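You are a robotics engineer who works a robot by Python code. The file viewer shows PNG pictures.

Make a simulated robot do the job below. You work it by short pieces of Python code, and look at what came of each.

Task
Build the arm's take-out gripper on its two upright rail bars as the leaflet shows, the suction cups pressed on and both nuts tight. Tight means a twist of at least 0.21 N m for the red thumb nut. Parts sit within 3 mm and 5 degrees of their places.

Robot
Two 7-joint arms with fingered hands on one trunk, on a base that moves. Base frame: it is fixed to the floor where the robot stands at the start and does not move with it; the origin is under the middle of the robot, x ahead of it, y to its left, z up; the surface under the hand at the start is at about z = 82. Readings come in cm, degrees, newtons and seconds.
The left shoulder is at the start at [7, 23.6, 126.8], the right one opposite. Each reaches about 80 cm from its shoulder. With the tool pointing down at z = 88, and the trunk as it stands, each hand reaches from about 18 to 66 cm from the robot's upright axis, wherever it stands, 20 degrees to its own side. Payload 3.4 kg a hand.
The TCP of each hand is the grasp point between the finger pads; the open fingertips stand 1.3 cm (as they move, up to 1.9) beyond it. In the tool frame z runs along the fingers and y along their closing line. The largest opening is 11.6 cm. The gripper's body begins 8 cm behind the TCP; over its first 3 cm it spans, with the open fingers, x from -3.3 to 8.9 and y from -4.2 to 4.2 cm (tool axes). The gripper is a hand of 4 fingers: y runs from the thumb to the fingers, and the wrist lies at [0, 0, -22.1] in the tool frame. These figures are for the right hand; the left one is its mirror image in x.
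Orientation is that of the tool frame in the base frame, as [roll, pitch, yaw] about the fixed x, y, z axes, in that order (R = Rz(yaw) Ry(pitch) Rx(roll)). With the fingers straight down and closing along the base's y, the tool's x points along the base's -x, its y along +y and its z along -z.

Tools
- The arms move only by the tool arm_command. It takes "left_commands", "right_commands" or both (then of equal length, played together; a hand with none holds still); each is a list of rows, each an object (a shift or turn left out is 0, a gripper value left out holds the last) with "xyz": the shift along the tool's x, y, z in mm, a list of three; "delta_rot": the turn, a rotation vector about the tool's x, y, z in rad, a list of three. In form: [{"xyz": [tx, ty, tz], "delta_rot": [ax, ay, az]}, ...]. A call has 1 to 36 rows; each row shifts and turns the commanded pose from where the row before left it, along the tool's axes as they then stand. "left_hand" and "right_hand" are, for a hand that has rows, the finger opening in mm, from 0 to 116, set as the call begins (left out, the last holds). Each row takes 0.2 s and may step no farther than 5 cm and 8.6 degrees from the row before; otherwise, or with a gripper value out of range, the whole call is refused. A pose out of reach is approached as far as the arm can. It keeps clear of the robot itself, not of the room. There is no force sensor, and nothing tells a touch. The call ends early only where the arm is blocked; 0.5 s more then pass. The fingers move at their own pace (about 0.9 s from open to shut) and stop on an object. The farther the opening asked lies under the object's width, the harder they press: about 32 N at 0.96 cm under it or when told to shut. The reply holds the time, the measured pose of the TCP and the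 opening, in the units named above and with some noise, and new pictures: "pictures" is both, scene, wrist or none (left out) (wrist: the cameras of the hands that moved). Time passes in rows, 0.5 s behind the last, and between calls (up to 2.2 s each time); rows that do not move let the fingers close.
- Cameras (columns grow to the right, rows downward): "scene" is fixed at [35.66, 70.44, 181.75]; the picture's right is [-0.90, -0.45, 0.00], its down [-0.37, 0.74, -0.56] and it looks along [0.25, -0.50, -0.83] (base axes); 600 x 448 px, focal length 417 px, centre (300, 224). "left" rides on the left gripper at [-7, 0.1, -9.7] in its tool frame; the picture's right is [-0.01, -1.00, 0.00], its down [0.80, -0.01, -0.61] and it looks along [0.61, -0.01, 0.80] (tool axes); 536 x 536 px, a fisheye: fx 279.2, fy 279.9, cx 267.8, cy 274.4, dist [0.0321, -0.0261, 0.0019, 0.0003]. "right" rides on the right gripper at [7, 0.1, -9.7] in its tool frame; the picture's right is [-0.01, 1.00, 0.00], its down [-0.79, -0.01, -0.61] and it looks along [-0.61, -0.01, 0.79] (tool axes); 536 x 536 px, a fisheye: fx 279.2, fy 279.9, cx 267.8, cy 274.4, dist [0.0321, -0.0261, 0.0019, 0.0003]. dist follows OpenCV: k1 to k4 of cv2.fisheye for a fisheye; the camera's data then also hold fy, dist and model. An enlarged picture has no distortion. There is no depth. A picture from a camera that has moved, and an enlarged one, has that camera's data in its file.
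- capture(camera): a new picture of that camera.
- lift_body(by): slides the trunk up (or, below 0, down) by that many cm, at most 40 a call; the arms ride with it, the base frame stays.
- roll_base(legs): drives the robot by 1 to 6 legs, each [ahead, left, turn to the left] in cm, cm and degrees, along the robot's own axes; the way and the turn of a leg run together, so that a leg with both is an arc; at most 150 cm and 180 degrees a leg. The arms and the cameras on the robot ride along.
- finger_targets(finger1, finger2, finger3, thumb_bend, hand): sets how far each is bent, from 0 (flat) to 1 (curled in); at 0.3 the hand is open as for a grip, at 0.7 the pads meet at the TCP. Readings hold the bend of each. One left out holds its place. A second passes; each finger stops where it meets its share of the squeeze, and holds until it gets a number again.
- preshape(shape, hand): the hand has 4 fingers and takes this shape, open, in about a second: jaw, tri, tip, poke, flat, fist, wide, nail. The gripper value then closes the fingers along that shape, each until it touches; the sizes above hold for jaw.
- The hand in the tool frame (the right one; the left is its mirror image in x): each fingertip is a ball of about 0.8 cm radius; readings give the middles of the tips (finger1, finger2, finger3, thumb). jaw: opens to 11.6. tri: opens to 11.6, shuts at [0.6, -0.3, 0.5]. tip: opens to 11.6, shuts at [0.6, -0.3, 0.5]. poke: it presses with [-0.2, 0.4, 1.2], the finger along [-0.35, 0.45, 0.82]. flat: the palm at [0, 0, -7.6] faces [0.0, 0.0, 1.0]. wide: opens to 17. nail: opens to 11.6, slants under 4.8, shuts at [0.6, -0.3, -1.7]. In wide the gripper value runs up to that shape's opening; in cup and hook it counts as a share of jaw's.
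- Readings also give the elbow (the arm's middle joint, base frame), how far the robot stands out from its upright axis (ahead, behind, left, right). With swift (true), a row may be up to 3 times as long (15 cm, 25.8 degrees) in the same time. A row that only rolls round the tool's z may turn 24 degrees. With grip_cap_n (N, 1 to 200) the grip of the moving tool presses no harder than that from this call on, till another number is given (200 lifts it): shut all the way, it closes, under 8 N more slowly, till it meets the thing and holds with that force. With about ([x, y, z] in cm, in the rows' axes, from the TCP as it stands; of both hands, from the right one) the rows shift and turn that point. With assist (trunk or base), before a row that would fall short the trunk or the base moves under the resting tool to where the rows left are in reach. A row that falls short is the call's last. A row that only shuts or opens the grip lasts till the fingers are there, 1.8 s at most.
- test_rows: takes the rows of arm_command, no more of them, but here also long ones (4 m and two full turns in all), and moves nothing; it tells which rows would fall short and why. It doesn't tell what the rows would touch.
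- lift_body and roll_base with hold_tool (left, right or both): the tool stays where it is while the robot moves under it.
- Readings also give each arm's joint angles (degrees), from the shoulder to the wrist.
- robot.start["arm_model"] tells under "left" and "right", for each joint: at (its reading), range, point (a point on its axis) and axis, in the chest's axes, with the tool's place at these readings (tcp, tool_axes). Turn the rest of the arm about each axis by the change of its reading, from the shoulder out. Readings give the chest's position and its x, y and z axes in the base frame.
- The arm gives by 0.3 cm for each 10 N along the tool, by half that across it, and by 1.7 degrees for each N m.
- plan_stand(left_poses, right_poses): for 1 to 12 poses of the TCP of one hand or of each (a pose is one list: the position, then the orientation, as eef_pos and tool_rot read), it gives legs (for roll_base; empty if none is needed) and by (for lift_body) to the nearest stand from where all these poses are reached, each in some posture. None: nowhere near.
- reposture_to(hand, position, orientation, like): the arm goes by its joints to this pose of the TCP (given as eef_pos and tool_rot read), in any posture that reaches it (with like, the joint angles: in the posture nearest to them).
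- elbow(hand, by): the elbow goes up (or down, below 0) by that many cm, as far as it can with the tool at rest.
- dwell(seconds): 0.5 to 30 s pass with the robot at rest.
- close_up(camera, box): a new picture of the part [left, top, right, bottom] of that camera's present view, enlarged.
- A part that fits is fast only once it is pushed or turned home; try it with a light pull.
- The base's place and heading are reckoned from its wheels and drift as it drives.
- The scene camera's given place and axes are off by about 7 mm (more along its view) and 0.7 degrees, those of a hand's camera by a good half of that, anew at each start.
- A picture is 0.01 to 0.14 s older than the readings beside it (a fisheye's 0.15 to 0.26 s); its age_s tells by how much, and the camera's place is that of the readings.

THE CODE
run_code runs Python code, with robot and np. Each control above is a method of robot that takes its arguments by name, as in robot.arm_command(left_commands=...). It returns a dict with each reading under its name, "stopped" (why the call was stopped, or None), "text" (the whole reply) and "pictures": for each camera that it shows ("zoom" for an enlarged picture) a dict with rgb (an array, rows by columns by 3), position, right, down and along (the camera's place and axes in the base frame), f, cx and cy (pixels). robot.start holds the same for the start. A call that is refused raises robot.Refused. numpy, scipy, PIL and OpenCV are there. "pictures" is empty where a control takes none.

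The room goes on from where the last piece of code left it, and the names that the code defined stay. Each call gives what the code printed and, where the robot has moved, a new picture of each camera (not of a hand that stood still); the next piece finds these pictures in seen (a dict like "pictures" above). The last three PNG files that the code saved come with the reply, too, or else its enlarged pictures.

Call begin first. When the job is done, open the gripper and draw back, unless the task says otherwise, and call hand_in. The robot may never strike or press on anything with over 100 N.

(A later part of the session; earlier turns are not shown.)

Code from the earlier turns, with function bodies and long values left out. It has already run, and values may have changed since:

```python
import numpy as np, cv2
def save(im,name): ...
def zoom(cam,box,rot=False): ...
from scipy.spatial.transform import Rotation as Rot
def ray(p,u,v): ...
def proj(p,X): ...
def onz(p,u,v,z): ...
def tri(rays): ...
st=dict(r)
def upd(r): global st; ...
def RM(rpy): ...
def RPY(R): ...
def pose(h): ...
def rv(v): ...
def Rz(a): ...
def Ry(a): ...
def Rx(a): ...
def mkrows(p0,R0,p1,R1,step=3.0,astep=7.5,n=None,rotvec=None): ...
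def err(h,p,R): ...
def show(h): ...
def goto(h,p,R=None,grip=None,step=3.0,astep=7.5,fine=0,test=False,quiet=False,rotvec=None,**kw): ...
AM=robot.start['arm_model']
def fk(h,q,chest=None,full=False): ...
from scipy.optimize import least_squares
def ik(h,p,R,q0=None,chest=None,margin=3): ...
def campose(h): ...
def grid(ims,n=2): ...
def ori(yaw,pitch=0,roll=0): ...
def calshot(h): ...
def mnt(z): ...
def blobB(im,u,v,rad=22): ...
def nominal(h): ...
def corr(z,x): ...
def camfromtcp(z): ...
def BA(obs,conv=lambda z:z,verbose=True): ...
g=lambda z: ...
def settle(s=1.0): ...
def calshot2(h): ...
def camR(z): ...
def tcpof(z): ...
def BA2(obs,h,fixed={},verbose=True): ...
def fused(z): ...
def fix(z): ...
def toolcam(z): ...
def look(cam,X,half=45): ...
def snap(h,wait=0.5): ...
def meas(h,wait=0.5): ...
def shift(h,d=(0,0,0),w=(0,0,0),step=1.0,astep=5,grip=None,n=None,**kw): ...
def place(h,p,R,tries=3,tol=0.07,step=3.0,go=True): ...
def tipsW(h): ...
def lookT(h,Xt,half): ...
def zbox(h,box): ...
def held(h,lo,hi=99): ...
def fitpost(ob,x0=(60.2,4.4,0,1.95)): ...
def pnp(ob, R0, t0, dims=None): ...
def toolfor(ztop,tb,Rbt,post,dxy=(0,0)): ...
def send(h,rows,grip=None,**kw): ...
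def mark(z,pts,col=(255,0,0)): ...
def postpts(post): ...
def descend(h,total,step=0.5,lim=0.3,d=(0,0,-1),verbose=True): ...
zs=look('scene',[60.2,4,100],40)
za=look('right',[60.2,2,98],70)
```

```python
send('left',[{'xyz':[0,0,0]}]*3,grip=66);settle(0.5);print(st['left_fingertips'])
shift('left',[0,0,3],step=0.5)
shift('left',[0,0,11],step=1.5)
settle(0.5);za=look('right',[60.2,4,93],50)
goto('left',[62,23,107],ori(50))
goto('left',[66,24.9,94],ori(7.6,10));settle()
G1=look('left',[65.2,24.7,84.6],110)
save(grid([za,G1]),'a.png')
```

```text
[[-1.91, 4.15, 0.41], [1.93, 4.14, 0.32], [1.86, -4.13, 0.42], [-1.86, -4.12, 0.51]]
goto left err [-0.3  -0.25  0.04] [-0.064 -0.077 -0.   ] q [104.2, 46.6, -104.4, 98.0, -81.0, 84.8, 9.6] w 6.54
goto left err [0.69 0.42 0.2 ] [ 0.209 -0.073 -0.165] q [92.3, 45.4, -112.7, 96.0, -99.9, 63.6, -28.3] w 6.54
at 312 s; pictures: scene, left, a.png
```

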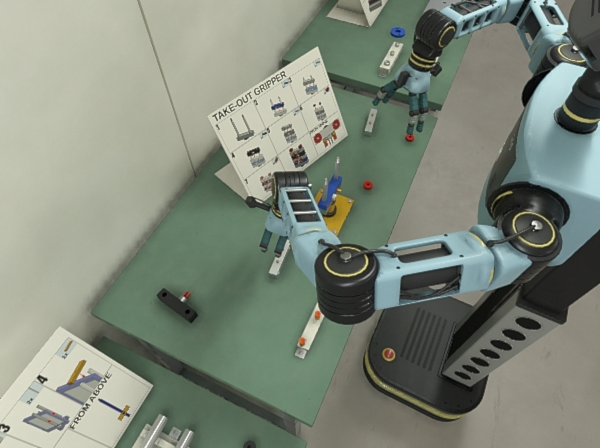

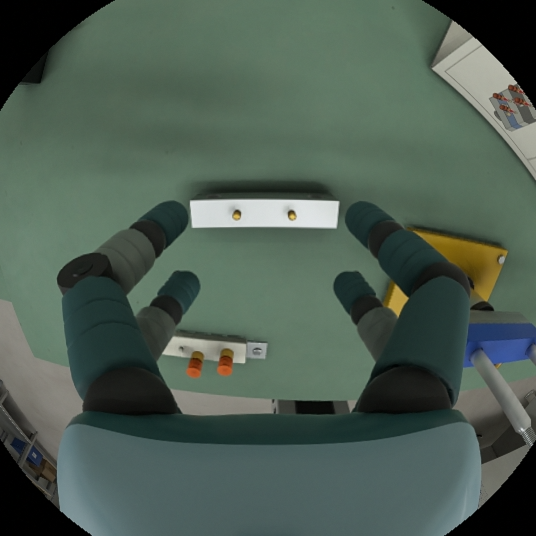

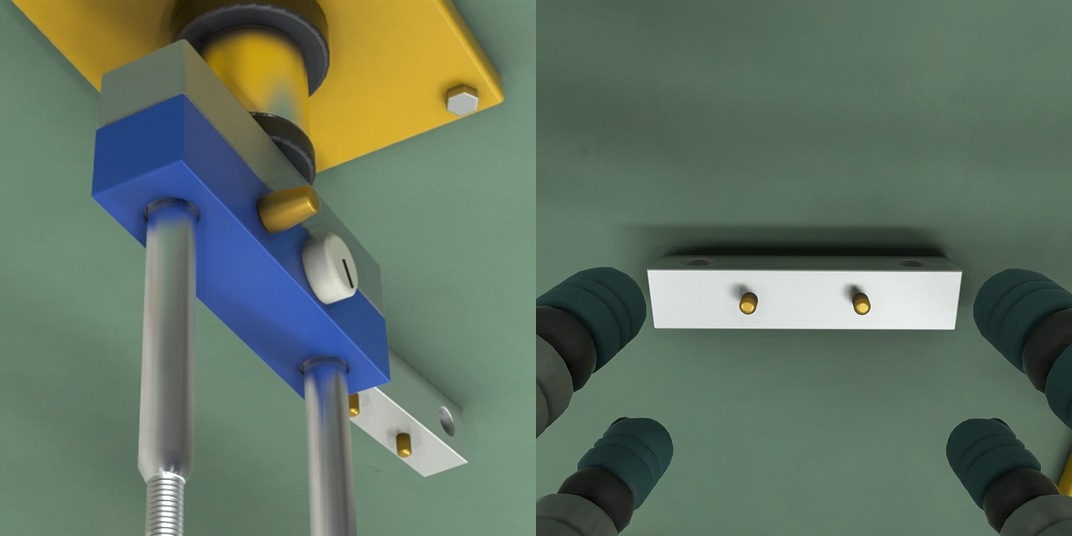

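```python
ob=[(G1,lambda d:(-1.25,5.5,d[0]),(111,269)),(G1,lambda d:(-1.25,-5.5,d[0]),(426,271)),(G1,lambda d:(-1.25,5.5,-d[0]),(118,328)),(G1,lambda d:(-1.25,-5.5,-d[0]),(419,329))]
for z,m,uv in ob: print(onz(z,*uv,84.6))
cg=np.mean([onz(z,*uv,84.6) for z,m,uv in ob],0);d=onz(G1,111,269,84.6)+onz(G1,118,328,84.6)-onz(G1,426,271,84.6)-onz(G1,419,329,84.6)
yawg=np.degrees(np.arctan2(d[1],d[0]))-90;print(cg,yawg,np.linalg.norm(d)/2)
cg[2]=83.35
upd(robot.preshape(shape='wide',hand='left'));send('left',[{'xyz':[0,0,0]}],grip=128)
Rg=ori(yawg,3);Pg=cg-Rg@np.array([1.9,0,0.45])
place('left',Pg+[0,0,3],Rg)
G2=look('left',cg,130)
save(G2['rgb'],'a.png')
```

```text
[65.287 30.365 84.6  ]
[66.765 19.328 84.6  ]
[63.155 30.091 84.6  ]
[64.659 19.029 84.6  ]
[64.967 24.703 84.6  ] 7.6852803426693725 11.149898805976749
place left err [-0.004  0.033 -0.037] [-0.087  0.173  0.022] q [82.6, 36.3, -111.8, 77.0, -93.2, 61.0, -39.3]
at 318 s; pictures: scene, left, a.png
```

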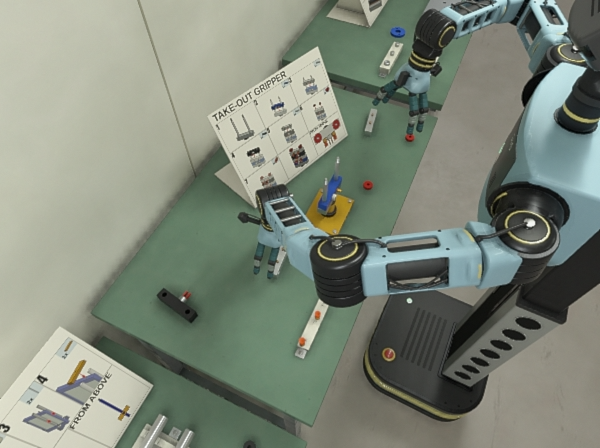

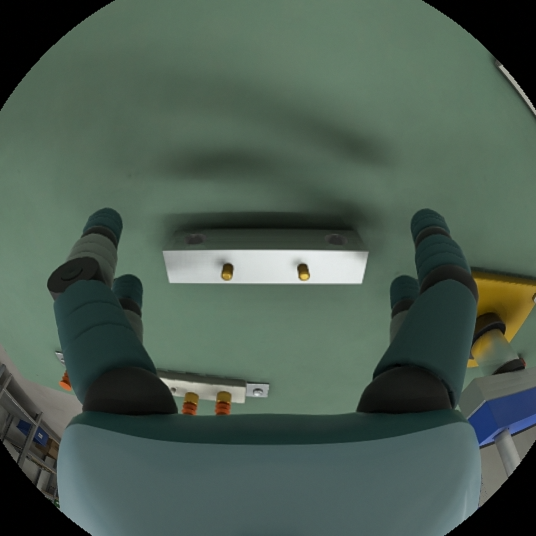

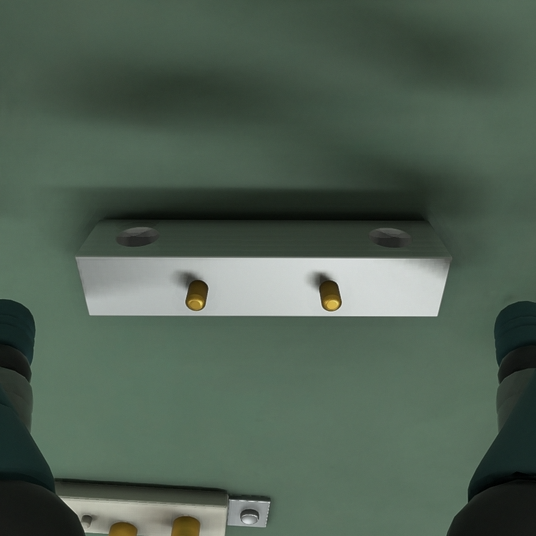

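```python
ob=[(G2,lambda d:(-d[1],5.5,d[0]),(76,257)),(G2,lambda d:(-d[1],-5.5,d[0]),(451,258)),(G2,lambda d:(-d[1],5.5,-d[0]),(90,315)),(G2,lambda d:(-d[1],-5.5,-d[0]),(438,317)),(G2,lambda d:(d[1],5.5,d[0]),(99,221)),(G2,lambda d:(d[1],-5.5,d[0]),(427,222)),(G2,lambda d:(0,4,d[0]),(137,237)),(G2,lambda d:(0,-4,d[0]),(389,238)),(G2,lambda d:(-d[1]-d[2],d[3],d[4]),(196,304)),(G2,lambda d:(-d[1]-d[2],-d[3],d[4]),(331,304))]
tg,Rgw=pnp(ob,Rz(yawg)@Ry(90),cg,[1.05,1.25,0.85,2,0])
cg=np.array([tg[0],tg[1],83.4]);Pg=cg-Rg@np.array([1.9,0,0.45])
place('left',Pg,Rg,step=1)
a=snap('left',0)
send('left',[{'xyz':[0,0,0]}]*2,grip=118)
r=upd(robot.finger_targets(finger2=0.7,finger3=0.7,hand='left'));print(st['left_fingertips'],st['left_bend'],st['left_grip_width'])
b=snap('left',1.0);print(st['left_fingertips'],st['left_bend'],st['left_grip_width'])
save(grid([a,b]),'a.png')
```

```text
pnp t [65.03  24.802 83.507] rot [ 0.044  0.801 -0.036] dims [ 1.052  1.269  0.417  2.034 -0.318] sd [ 0.022  0.018  0.032  0.645  0.777  0.379  0.017  0.032 16.249  2.711 10.88 ] res [-0.5 -0.3 -0.1 -0.2 -0.4  0.5 -1.2 -0.7  1.2 -0.2 -0.1 -0.1 -0.5  0.6  1.6  0.5  0.  -0.2 -0.   0.2]
place left err [-0.016 -0.065 -0.004] [-0.147 -0.045  0.044] q [78.9, 34.1, -111.9, 72.2, -93.4, 58.5, -41.1]
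[[-1.88, 6.7, 0.36], [1.88, 5.91, 0.61], [1.89, -6.74, 0.35], [-1.93, -6.72, 0.38]] [0.29, 0.34, 0.29, 0.27] 11.9
[[-1.88, 6.7, 0.36], [1.88, 5.91, 0.61], [1.88, -6.86, 0.31], [-1.93, -6.72, 0.38]] [0.29, 0.35, 0.28, 0.27] 11.9
at 325 s; pictures: scene, left, a.png
```

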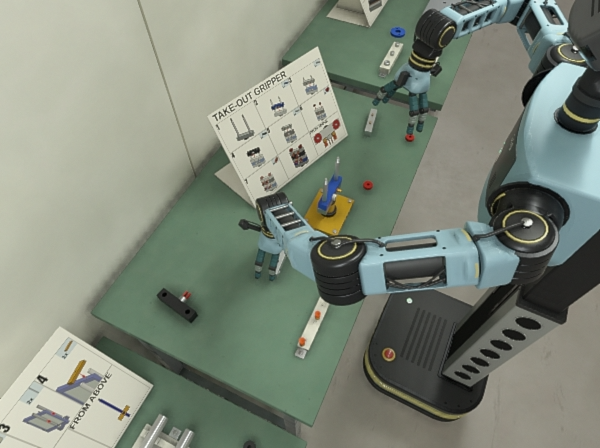

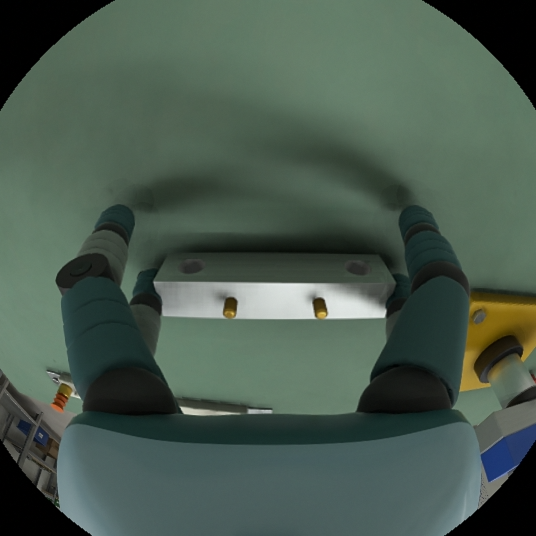

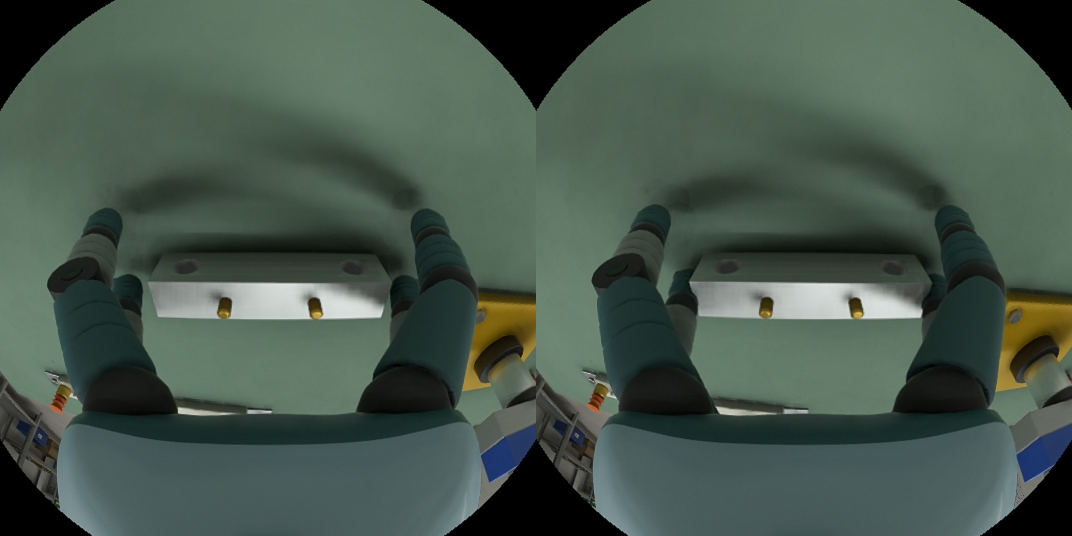

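```python
BG=[128,150,418,440]
z0=zbox('left',BG)
shift('left',[0,0,0.6],step=0.3);settle()
z1=zbox('left',BG);print(st['left_fingertips'],st['left_bend'],st['left_eef_pos'])
settle(12)
z2=zbox('left',BG);print(st['left_fingertips'],st['left_bend'])
save(grid([z0,z1,z2],3),'a.png')
```

```text
[[-1.88, 6.7, 0.36], [1.88, 5.91, 0.61], [1.88, -6.86, 0.31], [-1.93, -6.72, 0.38]] [0.29, 0.35, 0.28, 0.27] [66.9, 25.1, 84.48]
[[-1.88, 6.7, 0.36], [1.88, 5.91, 0.61], [1.88, -6.86, 0.31], [-1.93, -6.72, 0.38]] [0.29, 0.35, 0.28, 0.27]
at 339 s; pictures: scene, left, a.png
```

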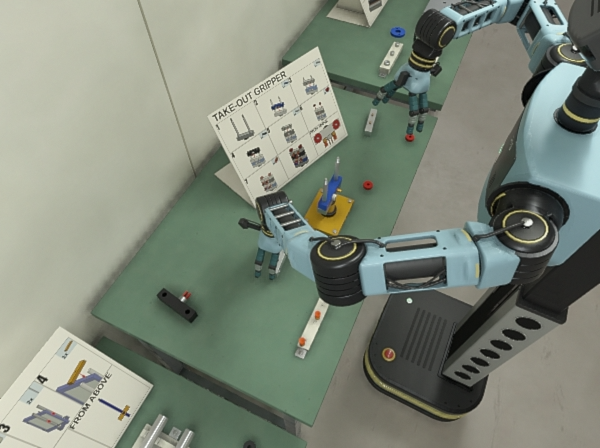

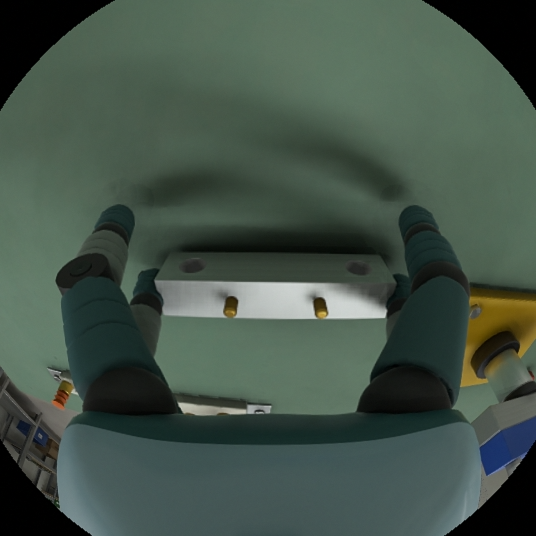

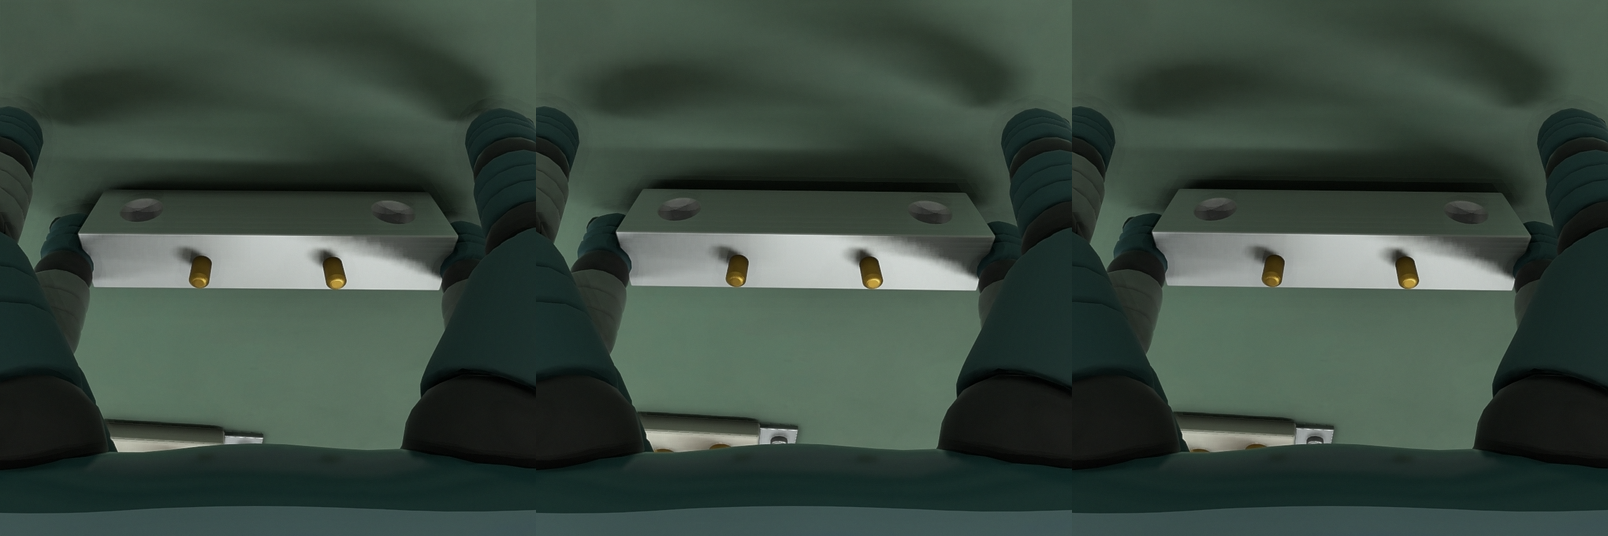

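```python
def rotabout(h,ptool,w,d=(0,0,0),astep=4,step=1.5):
    # turn about a tool-frame point by world rotvec w, and shift that point by d
    p0,R0=pose(h);c=p0+R0@np.array(ptool,float);w=np.array(w,float);d=np.array(d,float)
    n=int(max(1,np.ceil(np.linalg.norm(w)/astep),np.ceil(np.linalg.norm(d)/step)));rows=[];pp,Rp=p0,R0
    for i in range(1,n+1):
        Ri=rv(w*i/n)@R0;pi=c+d*i/n-Ri@np.array(ptool,float);rows+=mkrows(pp,Rp,pi,Ri,n=1);pp,Rp=pi,Ri
    return rows
shift('left',[0,0,0.9],step=0.3)
send('left',rotabout('left',[1.9,0,0.45],Rz(yawg)@np.array([0,-35,0])));settle()
z3=zbox('left',BG);print(st['left_fingertips'],st['left_bend']);show('left')
def chestat(x,y,z=127,yaw=0): return (np.array([x,y,z]),Rz(yaw))
def family(h,p,R,chest,n=40,seed=0):
    rng=np.random.default_rng(seed);rg=np.array(AM[h]['range'],float);out=[]
    for i in range(n):
        q,e=ik(h,p,R,rng.uniform(rg[:,0],rg[:,1]),chest,margin=0.5)
        if e<0.1: out.append((fk(h,q,chest,True)[2][3],q))
    out.sort(key=lambda a:(a[1][5]>0,a[0][2]))
    for el,q in out: print(np.round(el),np.round(q))
family('left',np.array([59.7,4.3,100]),ori(2,93),chestat(0,0))
save(z3['rgb'],'a.png')
```

```text
[[-1.88, 6.7, 0.36], [1.9, 5.8, 0.58], [1.88, -6.86, 0.31], [-1.93, -6.72, 0.38]] [0.29, 0.35, 0.28, 0.27]
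left [66.42, 24.92, 86.44] [-180.0, 38.1, -172.2] w 11.9 q [80.5, 46.1, -120.9, 104.6, -155.5, 54.2, 11.6] elb [40.14, 44.68, 121.55] chest [13.31, 2.72, 126.56]
[  9.  14. 102.] [  -1.  -20.  -17.   85. -118.  -20. -171.]
[  9.  14. 102.] [  -1.  -20.  -17.   85. -118.  -20. -171.]
[  9.  14. 102.] [  -1.  -20.  -17.   85. -118.  -20. -171.]
[  9.  13. 102.] [  -1.  -20.  -17.   85. -118.  -20. -171.]
[  9.  12. 102.] [  -2.  -22.  -14.   85. -126.  -17. -167.]
[  9.  12. 102.] [  -2.  -22.  -14.   85. -125.  -17. -167.]
[  9.  12. 102.] [  -2.  -22.  -14.   85. -125.  -17. -167.]
[ 21.  29. 104.] [  31.   16.  -68.   85.  -62.  -63. -171.]
[ 21.  29. 104.] [  31.   17.  -69.   85.  -62.  -63. -171.]
[ 26.  30. 108.] [  45.   19.  -86.   85.  -50.  -73. -164.]
[ 27.  30. 109.] [  48.   20.  -91.   85.  -47.  -75. -162.]
[ 29.  30. 112.] [  56.   19. -101.   85.  -40.  -80. -157.]
[ 15.  24. 101.] [ 12.   4. -43.  85.  99.  44.   1.]
[ 15.  24. 101.] [ 13.   4. -43.  85.  99.  44.   1.]
[  9.  15. 101.] [ -0. -17. -20.  85.  69.  22.   5.]
[ 17.  26. 101.] [ 17.   9. -50.  85. 105.  50.   2.]
[  9.  12. 102.] [ -2. -22. -14.  85.  55.  17.  13.]
[ 21.  29. 104.] [ 29.  16. -67.  85. 117.  62.   8.]
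[ 25.  30. 108.] [ 44.  19. -86.  85. 130.  73.  16.]
[ 30.  29. 113.] [  60.   18. -106.   85.  144.   82.   26.]
[ 31.  28. 115.] [  66.   16. -114.   85.  150.   86.   31.]
at 343 s; pictures: scene, left, a.png
```

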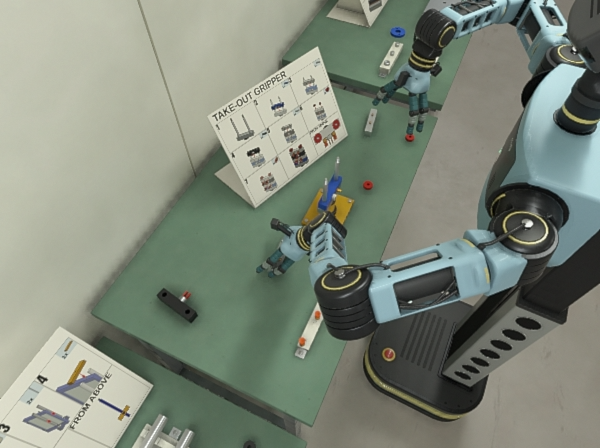

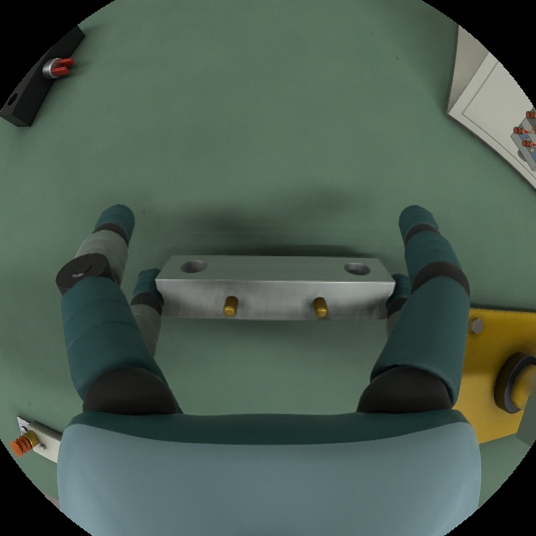

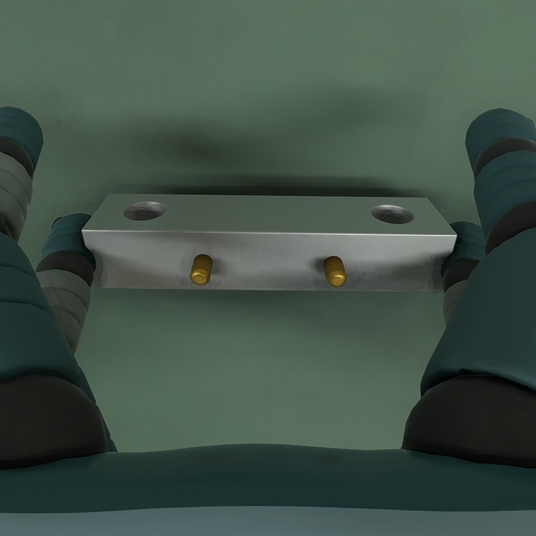

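```python
def ikpath(h,poses,chest,q0):
    q=np.array(q0,float);out=[]
    for p,R in poses:
        q,e=ik(h,np.array(p,float),R,q,chest,margin=1);out.append((q.copy(),e))
    return out
def ik_el(h,p,R,chest,q0,elz):
    rg=np.array(AM[h]['range'],float); lo=rg[:,0]+1; hi=rg[:,1]-1
    def f(q):
        a,B,pts=fk(h,q,chest,True); return np.r_[a-p,np.degrees(Rot.from_matrix(B@R.T).as_rotvec())*0.3,(pts[3][2]-chest[0][2]-elz)*0.05]
    s=least_squares(f,np.clip(q0,lo+.1,hi-.1),bounds=(lo,hi));return s.x,np.linalg.norm(s.fun[:6]),fk(h,s.x,chest,True)[2][3]
for cx,cy,cz in [(0,0,127),(0,0,110),(0,0,100),(0,0,92),(0,-20,100),(0,-20,92),(-8,-10,100),(0,-30,110)]:
    for z in [107,96]:
      for elz in [-8,-20]:
        q,e,el=ik_el('left',np.array([59.7,4.3,z]),ori(2,93),chestat(cx,cy,cz),[70,30,-90,90,-130,50,10],elz)
        print((cx,cy,cz),z,np.round(q),round(e,2),np.round(el))
```

```text
(0, 0, 127) 107 [ 105.   -6. -146.   97. -163.   91.   57.] 1.09 [ 33.  19. 132.]
(0, 0, 127) 107 [ 105.   -6. -146.   96. -163.   91.   57.] 1.09 [ 33.  19. 132.]
(0, 0, 127) 96 [  86.  -10. -146.   77. -163.   89.   55.] 3.48 [ 33.  17. 123.]
(0, 0, 127) 96 [  86.  -10. -146.   77. -163.   89.   55.] 3.48 [ 33.  17. 123.]
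(0, 0, 110) 107 [ 123.   13. -129.  112. -163.   85.   37.] 0.12 [ 31.  27. 123.]
(0, 0, 110) 107 [ 122.   13. -128.  112. -163.   85.   37.] 0.19 [ 31.  28. 123.]
(0, 0, 110) 96 [ 115.   -3. -145.  104. -163.   89.   57.] 0.07 [ 32.  20. 120.]
(0, 0, 110) 96 [ 115.   -3. -145.  104. -163.   89.   57.] 0.12 [ 32.  20. 119.]
(0, 0, 100) 107 [ 116.   25. -104.  111. -163.   84.   11.] 0.13 [ 30.  33. 111.]
(0, 0, 100) 107 [ 115.   25. -104.  111. -163.   84.   10.] 0.22 [ 30.  33. 110.]
(0, 0, 100) 96 [ 122.   11. -131.  111. -163.   85.   40.] 0.12 [ 31.  27. 113.]
(0, 0, 100) 96 [ 122.   12. -130.  111. -163.   86.   39.] 0.19 [ 31.  27. 113.]
(0, 0, 92) 107 [ 106.   26.  -82.  106. -163.   85.  -10.] 0.09 [ 31.  33. 100.]
(0, 0, 92) 107 [ 106.   26.  -81.  106. -163.   85.  -10.] 0.17 [ 31.  33. 100.]
(0, 0, 92) 96 [ 119.   23. -113.  112. -163.   84.   19.] 0.14 [ 30.  32. 104.]
(0, 0, 92) 96 [ 118.   23. -112.  112. -163.   84.   19.] 0.22 [ 30.  32. 104.]
(0, -20, 100) 107 [ 103.   68.  -89.  125. -163.   60.   -9.] 1.21 [ 19.  28. 103.]
(0, -20, 100) 107 [  76.   66.  -59.  125. -163.   61.  -21.] 1.35 [20. 27. 98.]
(0, -20, 100) 96 [  14.  -22.   14.  125. -163.   45. -126.] 1.48 [16. -6. 76.]
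(0, -20, 100) 96 [  14.  -22.   14.  125. -163.   45. -126.] 1.48 [16. -6. 76.]
(0, -20, 92) 107 [  64.   48.  -32.  120. -163.   71.  -43.] 0.02 [25. 23. 86.]
(0, -20, 92) 107 [  62.   45.  -28.  120. -163.   71.  -46.] 0.18 [26. 22. 85.]
(0, -20, 92) 96 [ 113.   68. -104.  126. -163.   59.   -4.] 2.07 [19. 28. 97.]
(0, -20, 92) 96 [  69.   66.  -55.  126. -163.   60.  -22.] 2.2 [20. 28. 89.]
(-8, -10, 100) 107 [ 128.   32. -125.  102. -163.   60.   21.] 0.35 [ 19.  26. 114.]
(-8, -10, 100) 107 [ 125.   34. -121.  102. -163.   61.   17.] 0.51 [ 19.  27. 113.]
(-8, -10, 100) 96 [ 129.   15. -146.  102. -163.   66.   47.] 1.5 [ 21.  19. 115.]
(-8, -10, 100) 96 [ 129.   15. -146.  102. -163.   66.   47.] 1.5 [ 21.  19. 115.]
(0, -30, 110) 107 [  11.   26.    9.  123. -163.   42.  -78.] 0.17 [14.  6. 87.]
(0, -30, 110) 107 [  11.   23.   10.  123. -163.   43.  -81.] 0.04 [14.  5. 86.]
(0, -30, 110) 96 [  -1.   18.    9.  115. -163.   23.  -88.] 0.07 [ 9.  2. 84.]
(0, -30, 110) 96 [  -1.   17.   10.  115. -163.   23.  -88.] 0.02 [ 9.  2. 84.]
at 343 s; pictures: none, as the robot has not moved
```

```python
ch=(np.array(st['chest position']),np.array(st['chest axes']).T)
for yw in [8,30,50,70]:
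    for pt in [60,75,93]:
        R=ori(yw,pt);p=np.array([68,33,83.5])-R@np.array([1.9,0,0.45])
        for elz in [-5,5]:
            q,e,el=ik_el('left',p,R,ch,st['left_joint angles'],elz)
            print(yw,pt,np.round(q),round(e,2),np.round(el),'wrist',np.round(p-R[:,2]*22.1))
```

```text
8 60 [  92.   34. -146.   96. -163.   55.   38.] 4.62 [ 43.  41. 125.] wrist [50. 30. 96.]
8 60 [  92.   35. -146.   96. -163.   55.   38.] 4.62 [ 43.  41. 125.] wrist [50. 30. 96.]
8 75 [  84.   23. -146.   90. -163.   76.   50.] 7.45 [ 45.  36. 122.] wrist [47. 30. 91.]
8 75 [  85.   23. -146.   90. -163.   75.   50.] 7.45 [ 45.  36. 122.] wrist [47. 30. 91.]
8 93 [  72.   12. -146.   75. -163.   93.   62.] 9.81 [ 45.  31. 116.] wrist [46. 30. 84.]
8 93 [  72.   12. -146.   75. -163.   93.   62.] 9.81 [ 45.  31. 116.] wrist [46. 30. 84.]
30 60 [  86.   28. -146.   92. -163.   71.   56.] 0.27 [ 45.  38. 122.] wrist [52. 24. 96.]
30 60 [  86.   28. -146.   92. -163.   71.   56.] 0.28 [ 45.  38. 122.] wrist [52. 24. 96.]
30 75 [  78.   19. -146.   83. -163.   86.   61.] 1.98 [ 45.  34. 119.] wrist [50. 22. 91.]
30 75 [  78.   19. -146.   83. -163.   86.   61.] 1.98 [ 45.  34. 119.] wrist [50. 22. 91.]
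30 93 [  66.    9. -146.   64. -163.   98.   65.] 3.8 [ 44.  29. 113.] wrist [48. 22. 84.]
30 93 [  66.    9. -146.   64. -163.   98.   65.] 3.8 [ 44.  29. 113.] wrist [48. 22. 84.]
50 60 [  84.   17. -144.   81. -140.   78.   59.] 0.0 [ 46.  33. 122.] wrist [56. 19. 96.]
50 60 [  85.   16. -146.   81. -139.   77.   60.] 0.03 [ 46.  32. 122.] wrist [56. 19. 96.]
50 75 [  75.   10. -146.   71. -146.   90.   63.] 0.02 [ 46.  30. 117.] wrist [54. 17. 91.]
50 75 [  75.   10. -146.   71. -146.   90.   63.] 0.05 [ 46.  30. 117.] wrist [54. 17. 91.]
50 93 [  60.    3. -146.   48. -156.   99.   62.] 0.05 [ 42.  26. 111.] wrist [53. 16. 84.]
50 93 [  60.    3. -146.   49. -156.   99.   62.] 0.1 [ 42.  26. 111.] wrist [53. 16. 84.]
70 60 [  81.    6. -146.   61. -116.   80.   57.] 0.01 [ 47.  28. 120.] wrist [62. 16. 96.]
70 60 [  81.    6. -146.   61. -116.   80.   57.] 0.05 [ 47.  28. 120.] wrist [62. 16. 96.]
70 75 [  69.   -1. -146.   44. -124.   91.   56.] 0.04 [ 45.  24. 115.] wrist [61. 13. 91.]
70 75 [  69.   -1. -146.   45. -124.   91.   56.] 0.09 [ 45.  24. 115.] wrist [61. 13. 91.]
70 93 [  49.  -10. -144.   12. -141.   93.   48.] 1.43 [ 38.  20. 107.] wrist [60. 12. 84.]
70 93 [  50.  -10. -146.   13. -139.   93.   49.] 1.43 [ 39.  20. 108.] wrist [60. 12. 84.]
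at 343 s; pictures: none, as the robot has not moved
```

```python
def greyob(z,FTL,FTR,FBL,FBR,BTL,BTR,hL,hR):
    m=[(-1.25,5.5,1.05),(-1.25,-5.5,1.05),(-1.25,5.5,-1.05),(-1.25,-5.5,-1.05),(1.25,5.5,1.05),(1.25,-5.5,1.05),(0,4,1.05),(0,-4,1.05)]
    return [(z,a,b) for a,b in zip(m,[FTL,FTR,FBL,FBR,BTL,BTR,hL,hR]) if b is not None]
Rn=ori(0,0).T@Ry(90)
tgt,Rgt=pnp(greyob(toolcam(z3),(82,231),(457,235),(91,288),(442,292),(109,194),(429,197),(144,210),(392,214)),Rn,[1.9,0,0.45])
def movept(h,ptool,c1,R1,astep=3,step=1.0,test=False):
    p0,R0=pose(h);w=np.degrees(Rot.from_matrix(R1@R0.T).as_rotvec());d=np.array(c1)-(p0+R0@np.array(ptool))
    rows=rotabout(h,ptool,w,d,astep,step)
    if test: print(robot.test_rows(**{h+'_commands':rows[:36]})['text']);return
    return send(h,rows)
movept('left',tgt,[68,38,85.5],ori(50,45),test=True)
movept('left',tgt,[68,38,85.5],ori(50,45));settle();show('left');print(st['left_fingertips'])
z4=zbox('left',BG);save(z4['rgb'],'a.png')
```

```text
pnp t [ 1.917 -0.364  0.471] rot [ 1.167  8.52  -0.17 ] dims [] sd [0.02  0.021 0.023 0.6   0.692 0.432] res [-1.5 -1.   0.6 -0.4  2.8 -0.7 -0.4  0.2 -0.2  0.2 -1.5  0.7 -1.6  1.2  1.7  0. ]
every row is in reach
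left fingertips at the last pose, as now bent (base frame): [[64.2, 44.6, 88.2], [63.2, 42.0, 85.4], [72.8, 33.8, 85.6], [74.4, 36.0, 88.2]]
left [68.23, 39.06, 87.15] [179.8, 44.8, -130.3] w 11.9 q [75.9, 45.7, -114.6, 90.0, -148.6, 72.7, 31.4] elb [39.94, 44.51, 120.2] chest [13.33, 2.79, 126.78]
[[-1.88, 6.7, 0.36], [1.9, 5.8, 0.58], [1.88, -6.86, 0.31], [-1.93, -6.72, 0.38]]
at 348 s; pictures: scene, left, a.png
```

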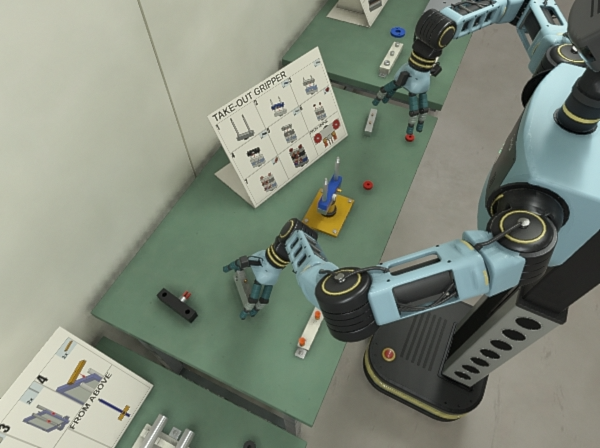

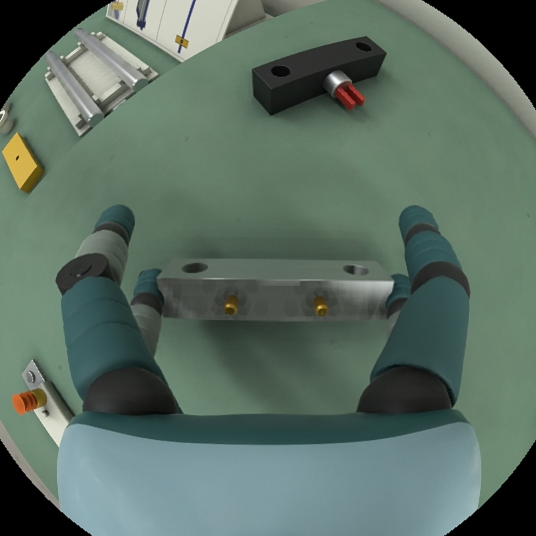

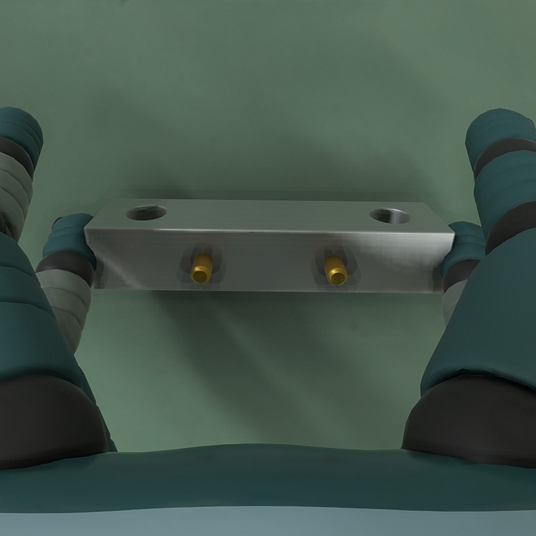

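```python
tgt2,Rgt2=pnp(greyob(toolcam(z4),(84,229),(455,233),(93,290),(441,294),(115,199),(423,202),(147,213),(390,216)),Rn,[1.9,0,0.45])
def greystate(z,t,R):
    Rw=z['R']@R;c=z['P']+z['R']@t
    phi=np.degrees(np.arctan2(Rw[2,2],-Rw[2,0]))
    e=[c+Rw@np.array([1.25,s*5.5,-1.05]) for s in (1,-1)]
    print('centre',c,'tilt',round(phi,1),'edge',e);return c,phi,e
greystate(z4,tgt2,Rgt2)
movept('left',tgt2,[68,38,84.6],ori(50,56));settle(0.5)
z5=zbox('left',BG);save(z5['rgb'],'a.png');show('left')
```

```text
pnp t [ 2.129 -0.378  0.565] rot [ 1.215 14.031 -0.175] dims [] sd [0.02  0.022 0.024 0.63  0.697 0.417] res [ 0.5 -0.4 -0.9 -0.1  2.  -1.4  0.2 -0.7 -2.3  0.9  0.9  1.2 -1.6  0.5  1.1  0.2]
centre [67.867 38.034 85.253] tilt 30.7 edge [array([63.545, 41.403, 83.556]), array([71.884, 34.232, 83.729])]
left [68.17, 38.8, 86.59] [-179.7, 56.0, -129.7] w 11.9 q [72.3, 40.5, -117.6, 87.8, -159.4, 80.1, 40.7] elb [40.65, 42.34, 118.66] chest [13.33, 2.78, 126.78]
at 350 s; pictures: scene, left, a.png
```

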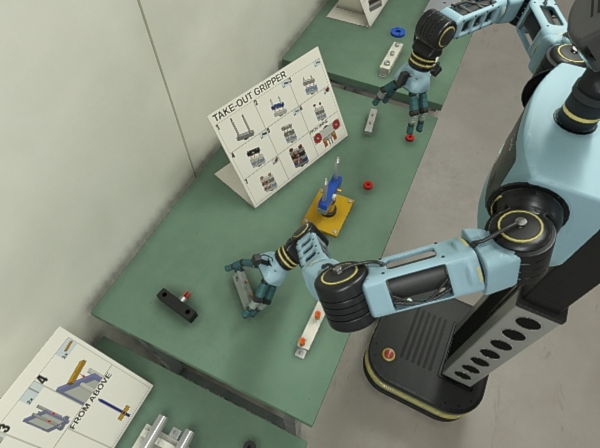

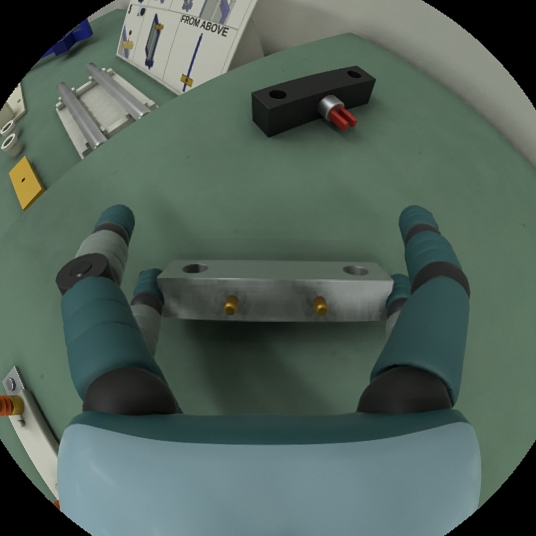

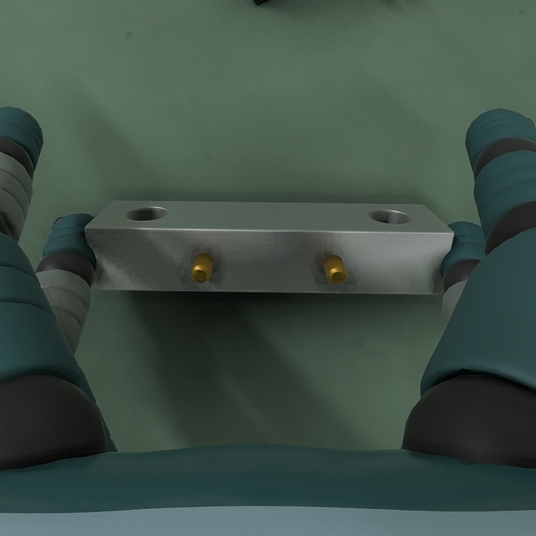

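```python
tgt3,Rgt3=pnp(greyob(toolcam(z5),(85,228),(454,233),(93,291),(441,295),(116,201),(423,204),(147,214),(389,217)),Rn,[1.9,0,0.45])
c,phi,e=greystate(z5,tgt3,Rgt3)
dz=(e[0][2]+e[1][2])/2-82.17;print(dz)
shift('left',[0,0,-dz-0.05],step=0.25)
fw=np.array([np.cos(np.radians(50)),np.sin(np.radians(50)),0])
def arc(f): return fw*(-2.7*np.sin(np.radians(f-23)))+np.array([0,0,2.7*np.cos(np.radians(f-23))])
p0,R0=pose('left');rows=[]
fs=np.linspace(phi,62,6)
for a,b in zip(fs[:-1],fs[1:]): rows+=mkrows(p0,R0,p0+arc(b)-arc(a),R0,n=1)
send('left',rows);settle(0.5);show('left');print(tipsW('left'))
z6=zbox('left',BG);save(z6['rgb'],'a.png')
```

```text
pnp t [ 2.185 -0.363  0.566] rot [ 1.758 15.817 -0.43 ] dims [] sd [0.02  0.022 0.024 0.637 0.697 0.411] res [ 0.   0.3 -0.8 -0.2  1.9 -2.1  0.4 -0.6 -2.1  0.9  0.5  1.2 -1.3  0.5  1.3  0.2]
centre [68.006 37.991 84.511] tilt 40.1 edge [array([63.887, 41.558, 82.714]), array([72.201, 34.363, 83.044])]
0.7089931657076534
left [67.7, 38.21, 85.4] [179.9, 55.9, -129.8] w 11.9 q [70.7, 39.1, -117.8, 86.7, -160.0, 80.4, 41.9] elb [41.13, 41.71, 118.0] chest [13.37, 2.71, 126.76]
[[63.411 43.53  86.761]
 [62.863 41.467 83.507]
 [72.466 33.214 83.663]
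 [73.763 34.989 86.779]]
at 353 s; pictures: scene, left, a.png
```

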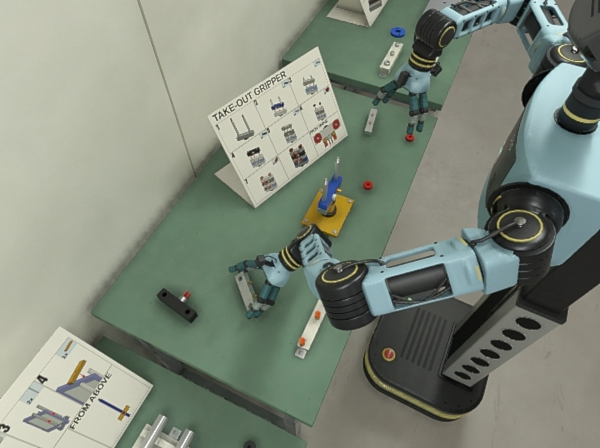

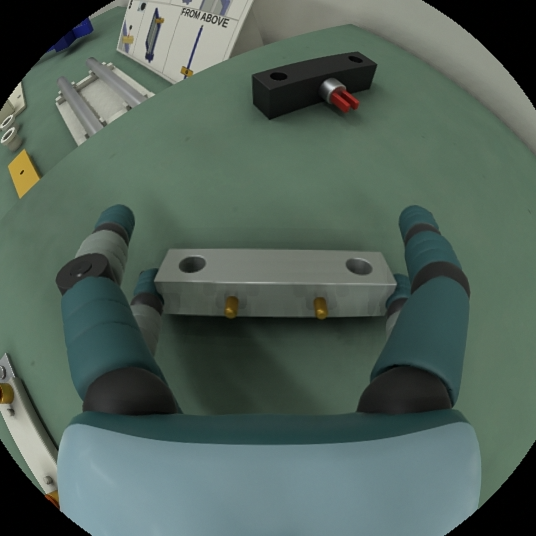

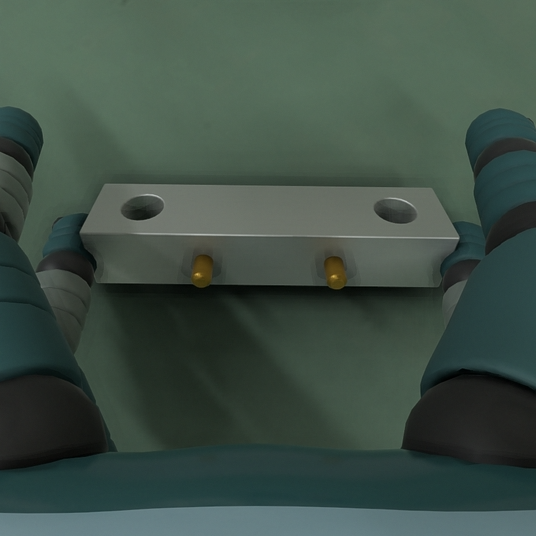

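```python
t_,R_=pnp(greyob(toolcam(z6),(80,233),(460,238),(95,282),(440,287),(105,183),(432,188),(143,207),(396,211)),Rn,[1.9,0,0.45])
c,phi,e=greystate(z6,t_,R_)
p0,R0=pose('left');rows=[]
fs=np.linspace(phi,76,5)
for a,b in zip(fs[:-1],fs[1:]): rows+=mkrows(p0,R0,p0+arc(b)-arc(a),R0,n=1)
print(arc(76)-arc(phi))
send('left',rows);settle(0.5);show('left');print(tipsW('left'))
z7=zbox('left',BG);save(z7['rgb'],'a.png')
```

```text
pnp t [ 1.69  -0.411  0.534] rot [ 0.272 -1.893  0.63 ] dims [] sd [0.02  0.021 0.023 0.554 0.697 0.463] res [-0.2 -0.7  0.3 -0.2  1.4  0.1 -1.2 -0.2 -0.2  0.8 -0.   0.8 -1.5 -0.1  1.4 -0.3]
centre [67.676 37.566 83.772] tilt 57.8 edge [array([63.8  , 41.514, 82.255]), array([72.181, 34.391, 82.179])]
[-0.396 -0.472 -0.593]
left [67.13, 37.49, 84.84] [-180.0, 55.9, -129.7] w 11.9 q [69.7, 38.1, -117.8, 86.3, -160.4, 80.9, 42.9] elb [41.1, 41.39, 117.62] chest [13.36, 2.71, 126.76]
[[62.839 42.81  86.195]
 [62.294 40.745 82.942]
 [71.899 32.495 83.109]
 [73.193 34.272 86.225]]
at 354 s; pictures: scene, left, a.png
```

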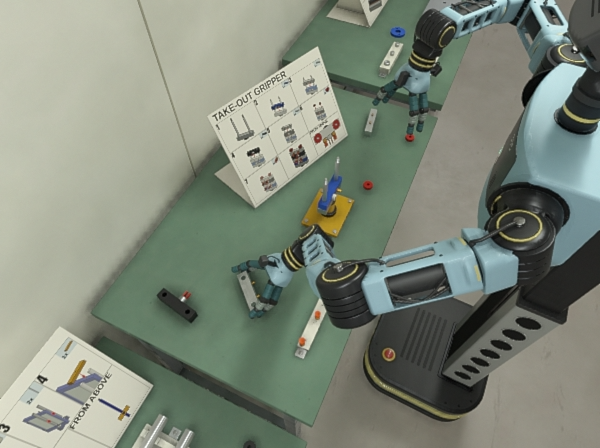

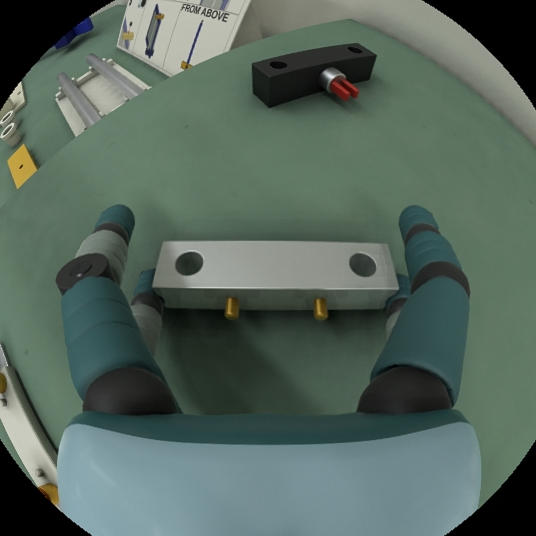

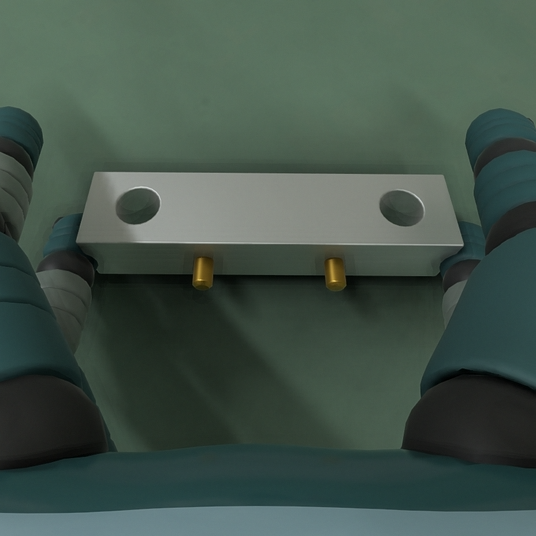

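```python
upd(robot.finger_targets(finger2=0.22,finger3=0.2,hand='left'));settle(0.5);print(st['left_fingertips'])
z8=zbox('left',BG)
shift('left',[0,0,5],step=0.7)
goto('left',[68,36,93],ori(50,20));settle()
G1=look('left',[67,37,84.2],110)
save(grid([z8,G1]),'a.png')
```

```text
[[-1.88, 6.7, 0.36], [1.87, 7.4, 0.1], [1.9, -7.53, 0.06], [-1.93, -6.72, 0.38]]
goto left err [ 0.04 -0.04  0.04] [-0.395 -0.159 -0.137] q [83.2, 51.2, -103.8, 89.8, -115.8, 72.3, 6.5] w 11.9
at 360 s; pictures: scene, left, a.png
```

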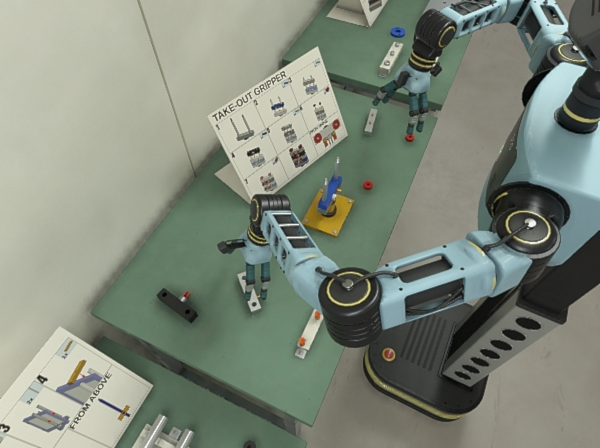

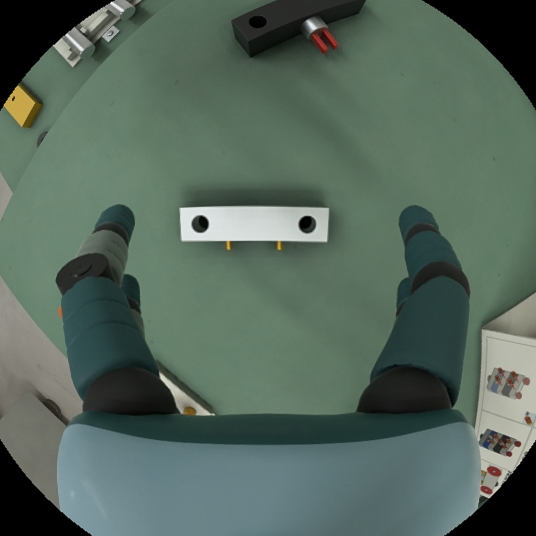

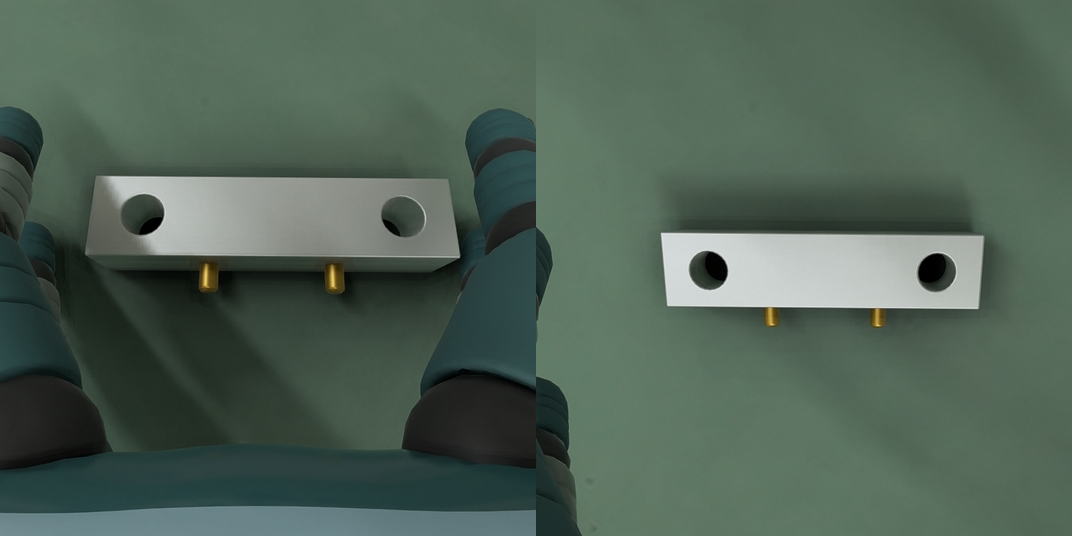

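```python
def holes(z,a,b,zt):
    A=onz(z,*a,zt);B=onz(z,*b,zt);u=(A-B)/np.linalg.norm(A-B);print('holes',A,B,np.linalg.norm(A-B));return (A+B)/2,u,np.degrees(np.arctan2(u[1],u[0]))
cb,u,yaw=holes(G1,(172,270),(401,272),84.28);print(cb,yaw)
upd(robot.preshape(shape='jaw',hand='left'))
send('left',[{'xyz':[0,0,0]}],grip=62)
Rb=ori(yaw,0);Pg=cb-u*1.55;Pg[2]=83.35+0.45
place('left',Pg+[0,0,4],Rb)
B2=look('left',cb,130);save(B2['rgb'],'a.png')
```

```text
holes [64.429 39.704 84.28 ] [70.558 34.561 84.28 ] 8.000715916038926
[67.493 37.133 84.28 ] 139.99885994917074
place left err [-0.16   0.112  0.058] [0.074 0.022 0.066] q [72.0, 43.4, -92.3, 62.7, -95.1, 70.7, 70.1]
at 370 s; pictures: scene, left, a.png
```

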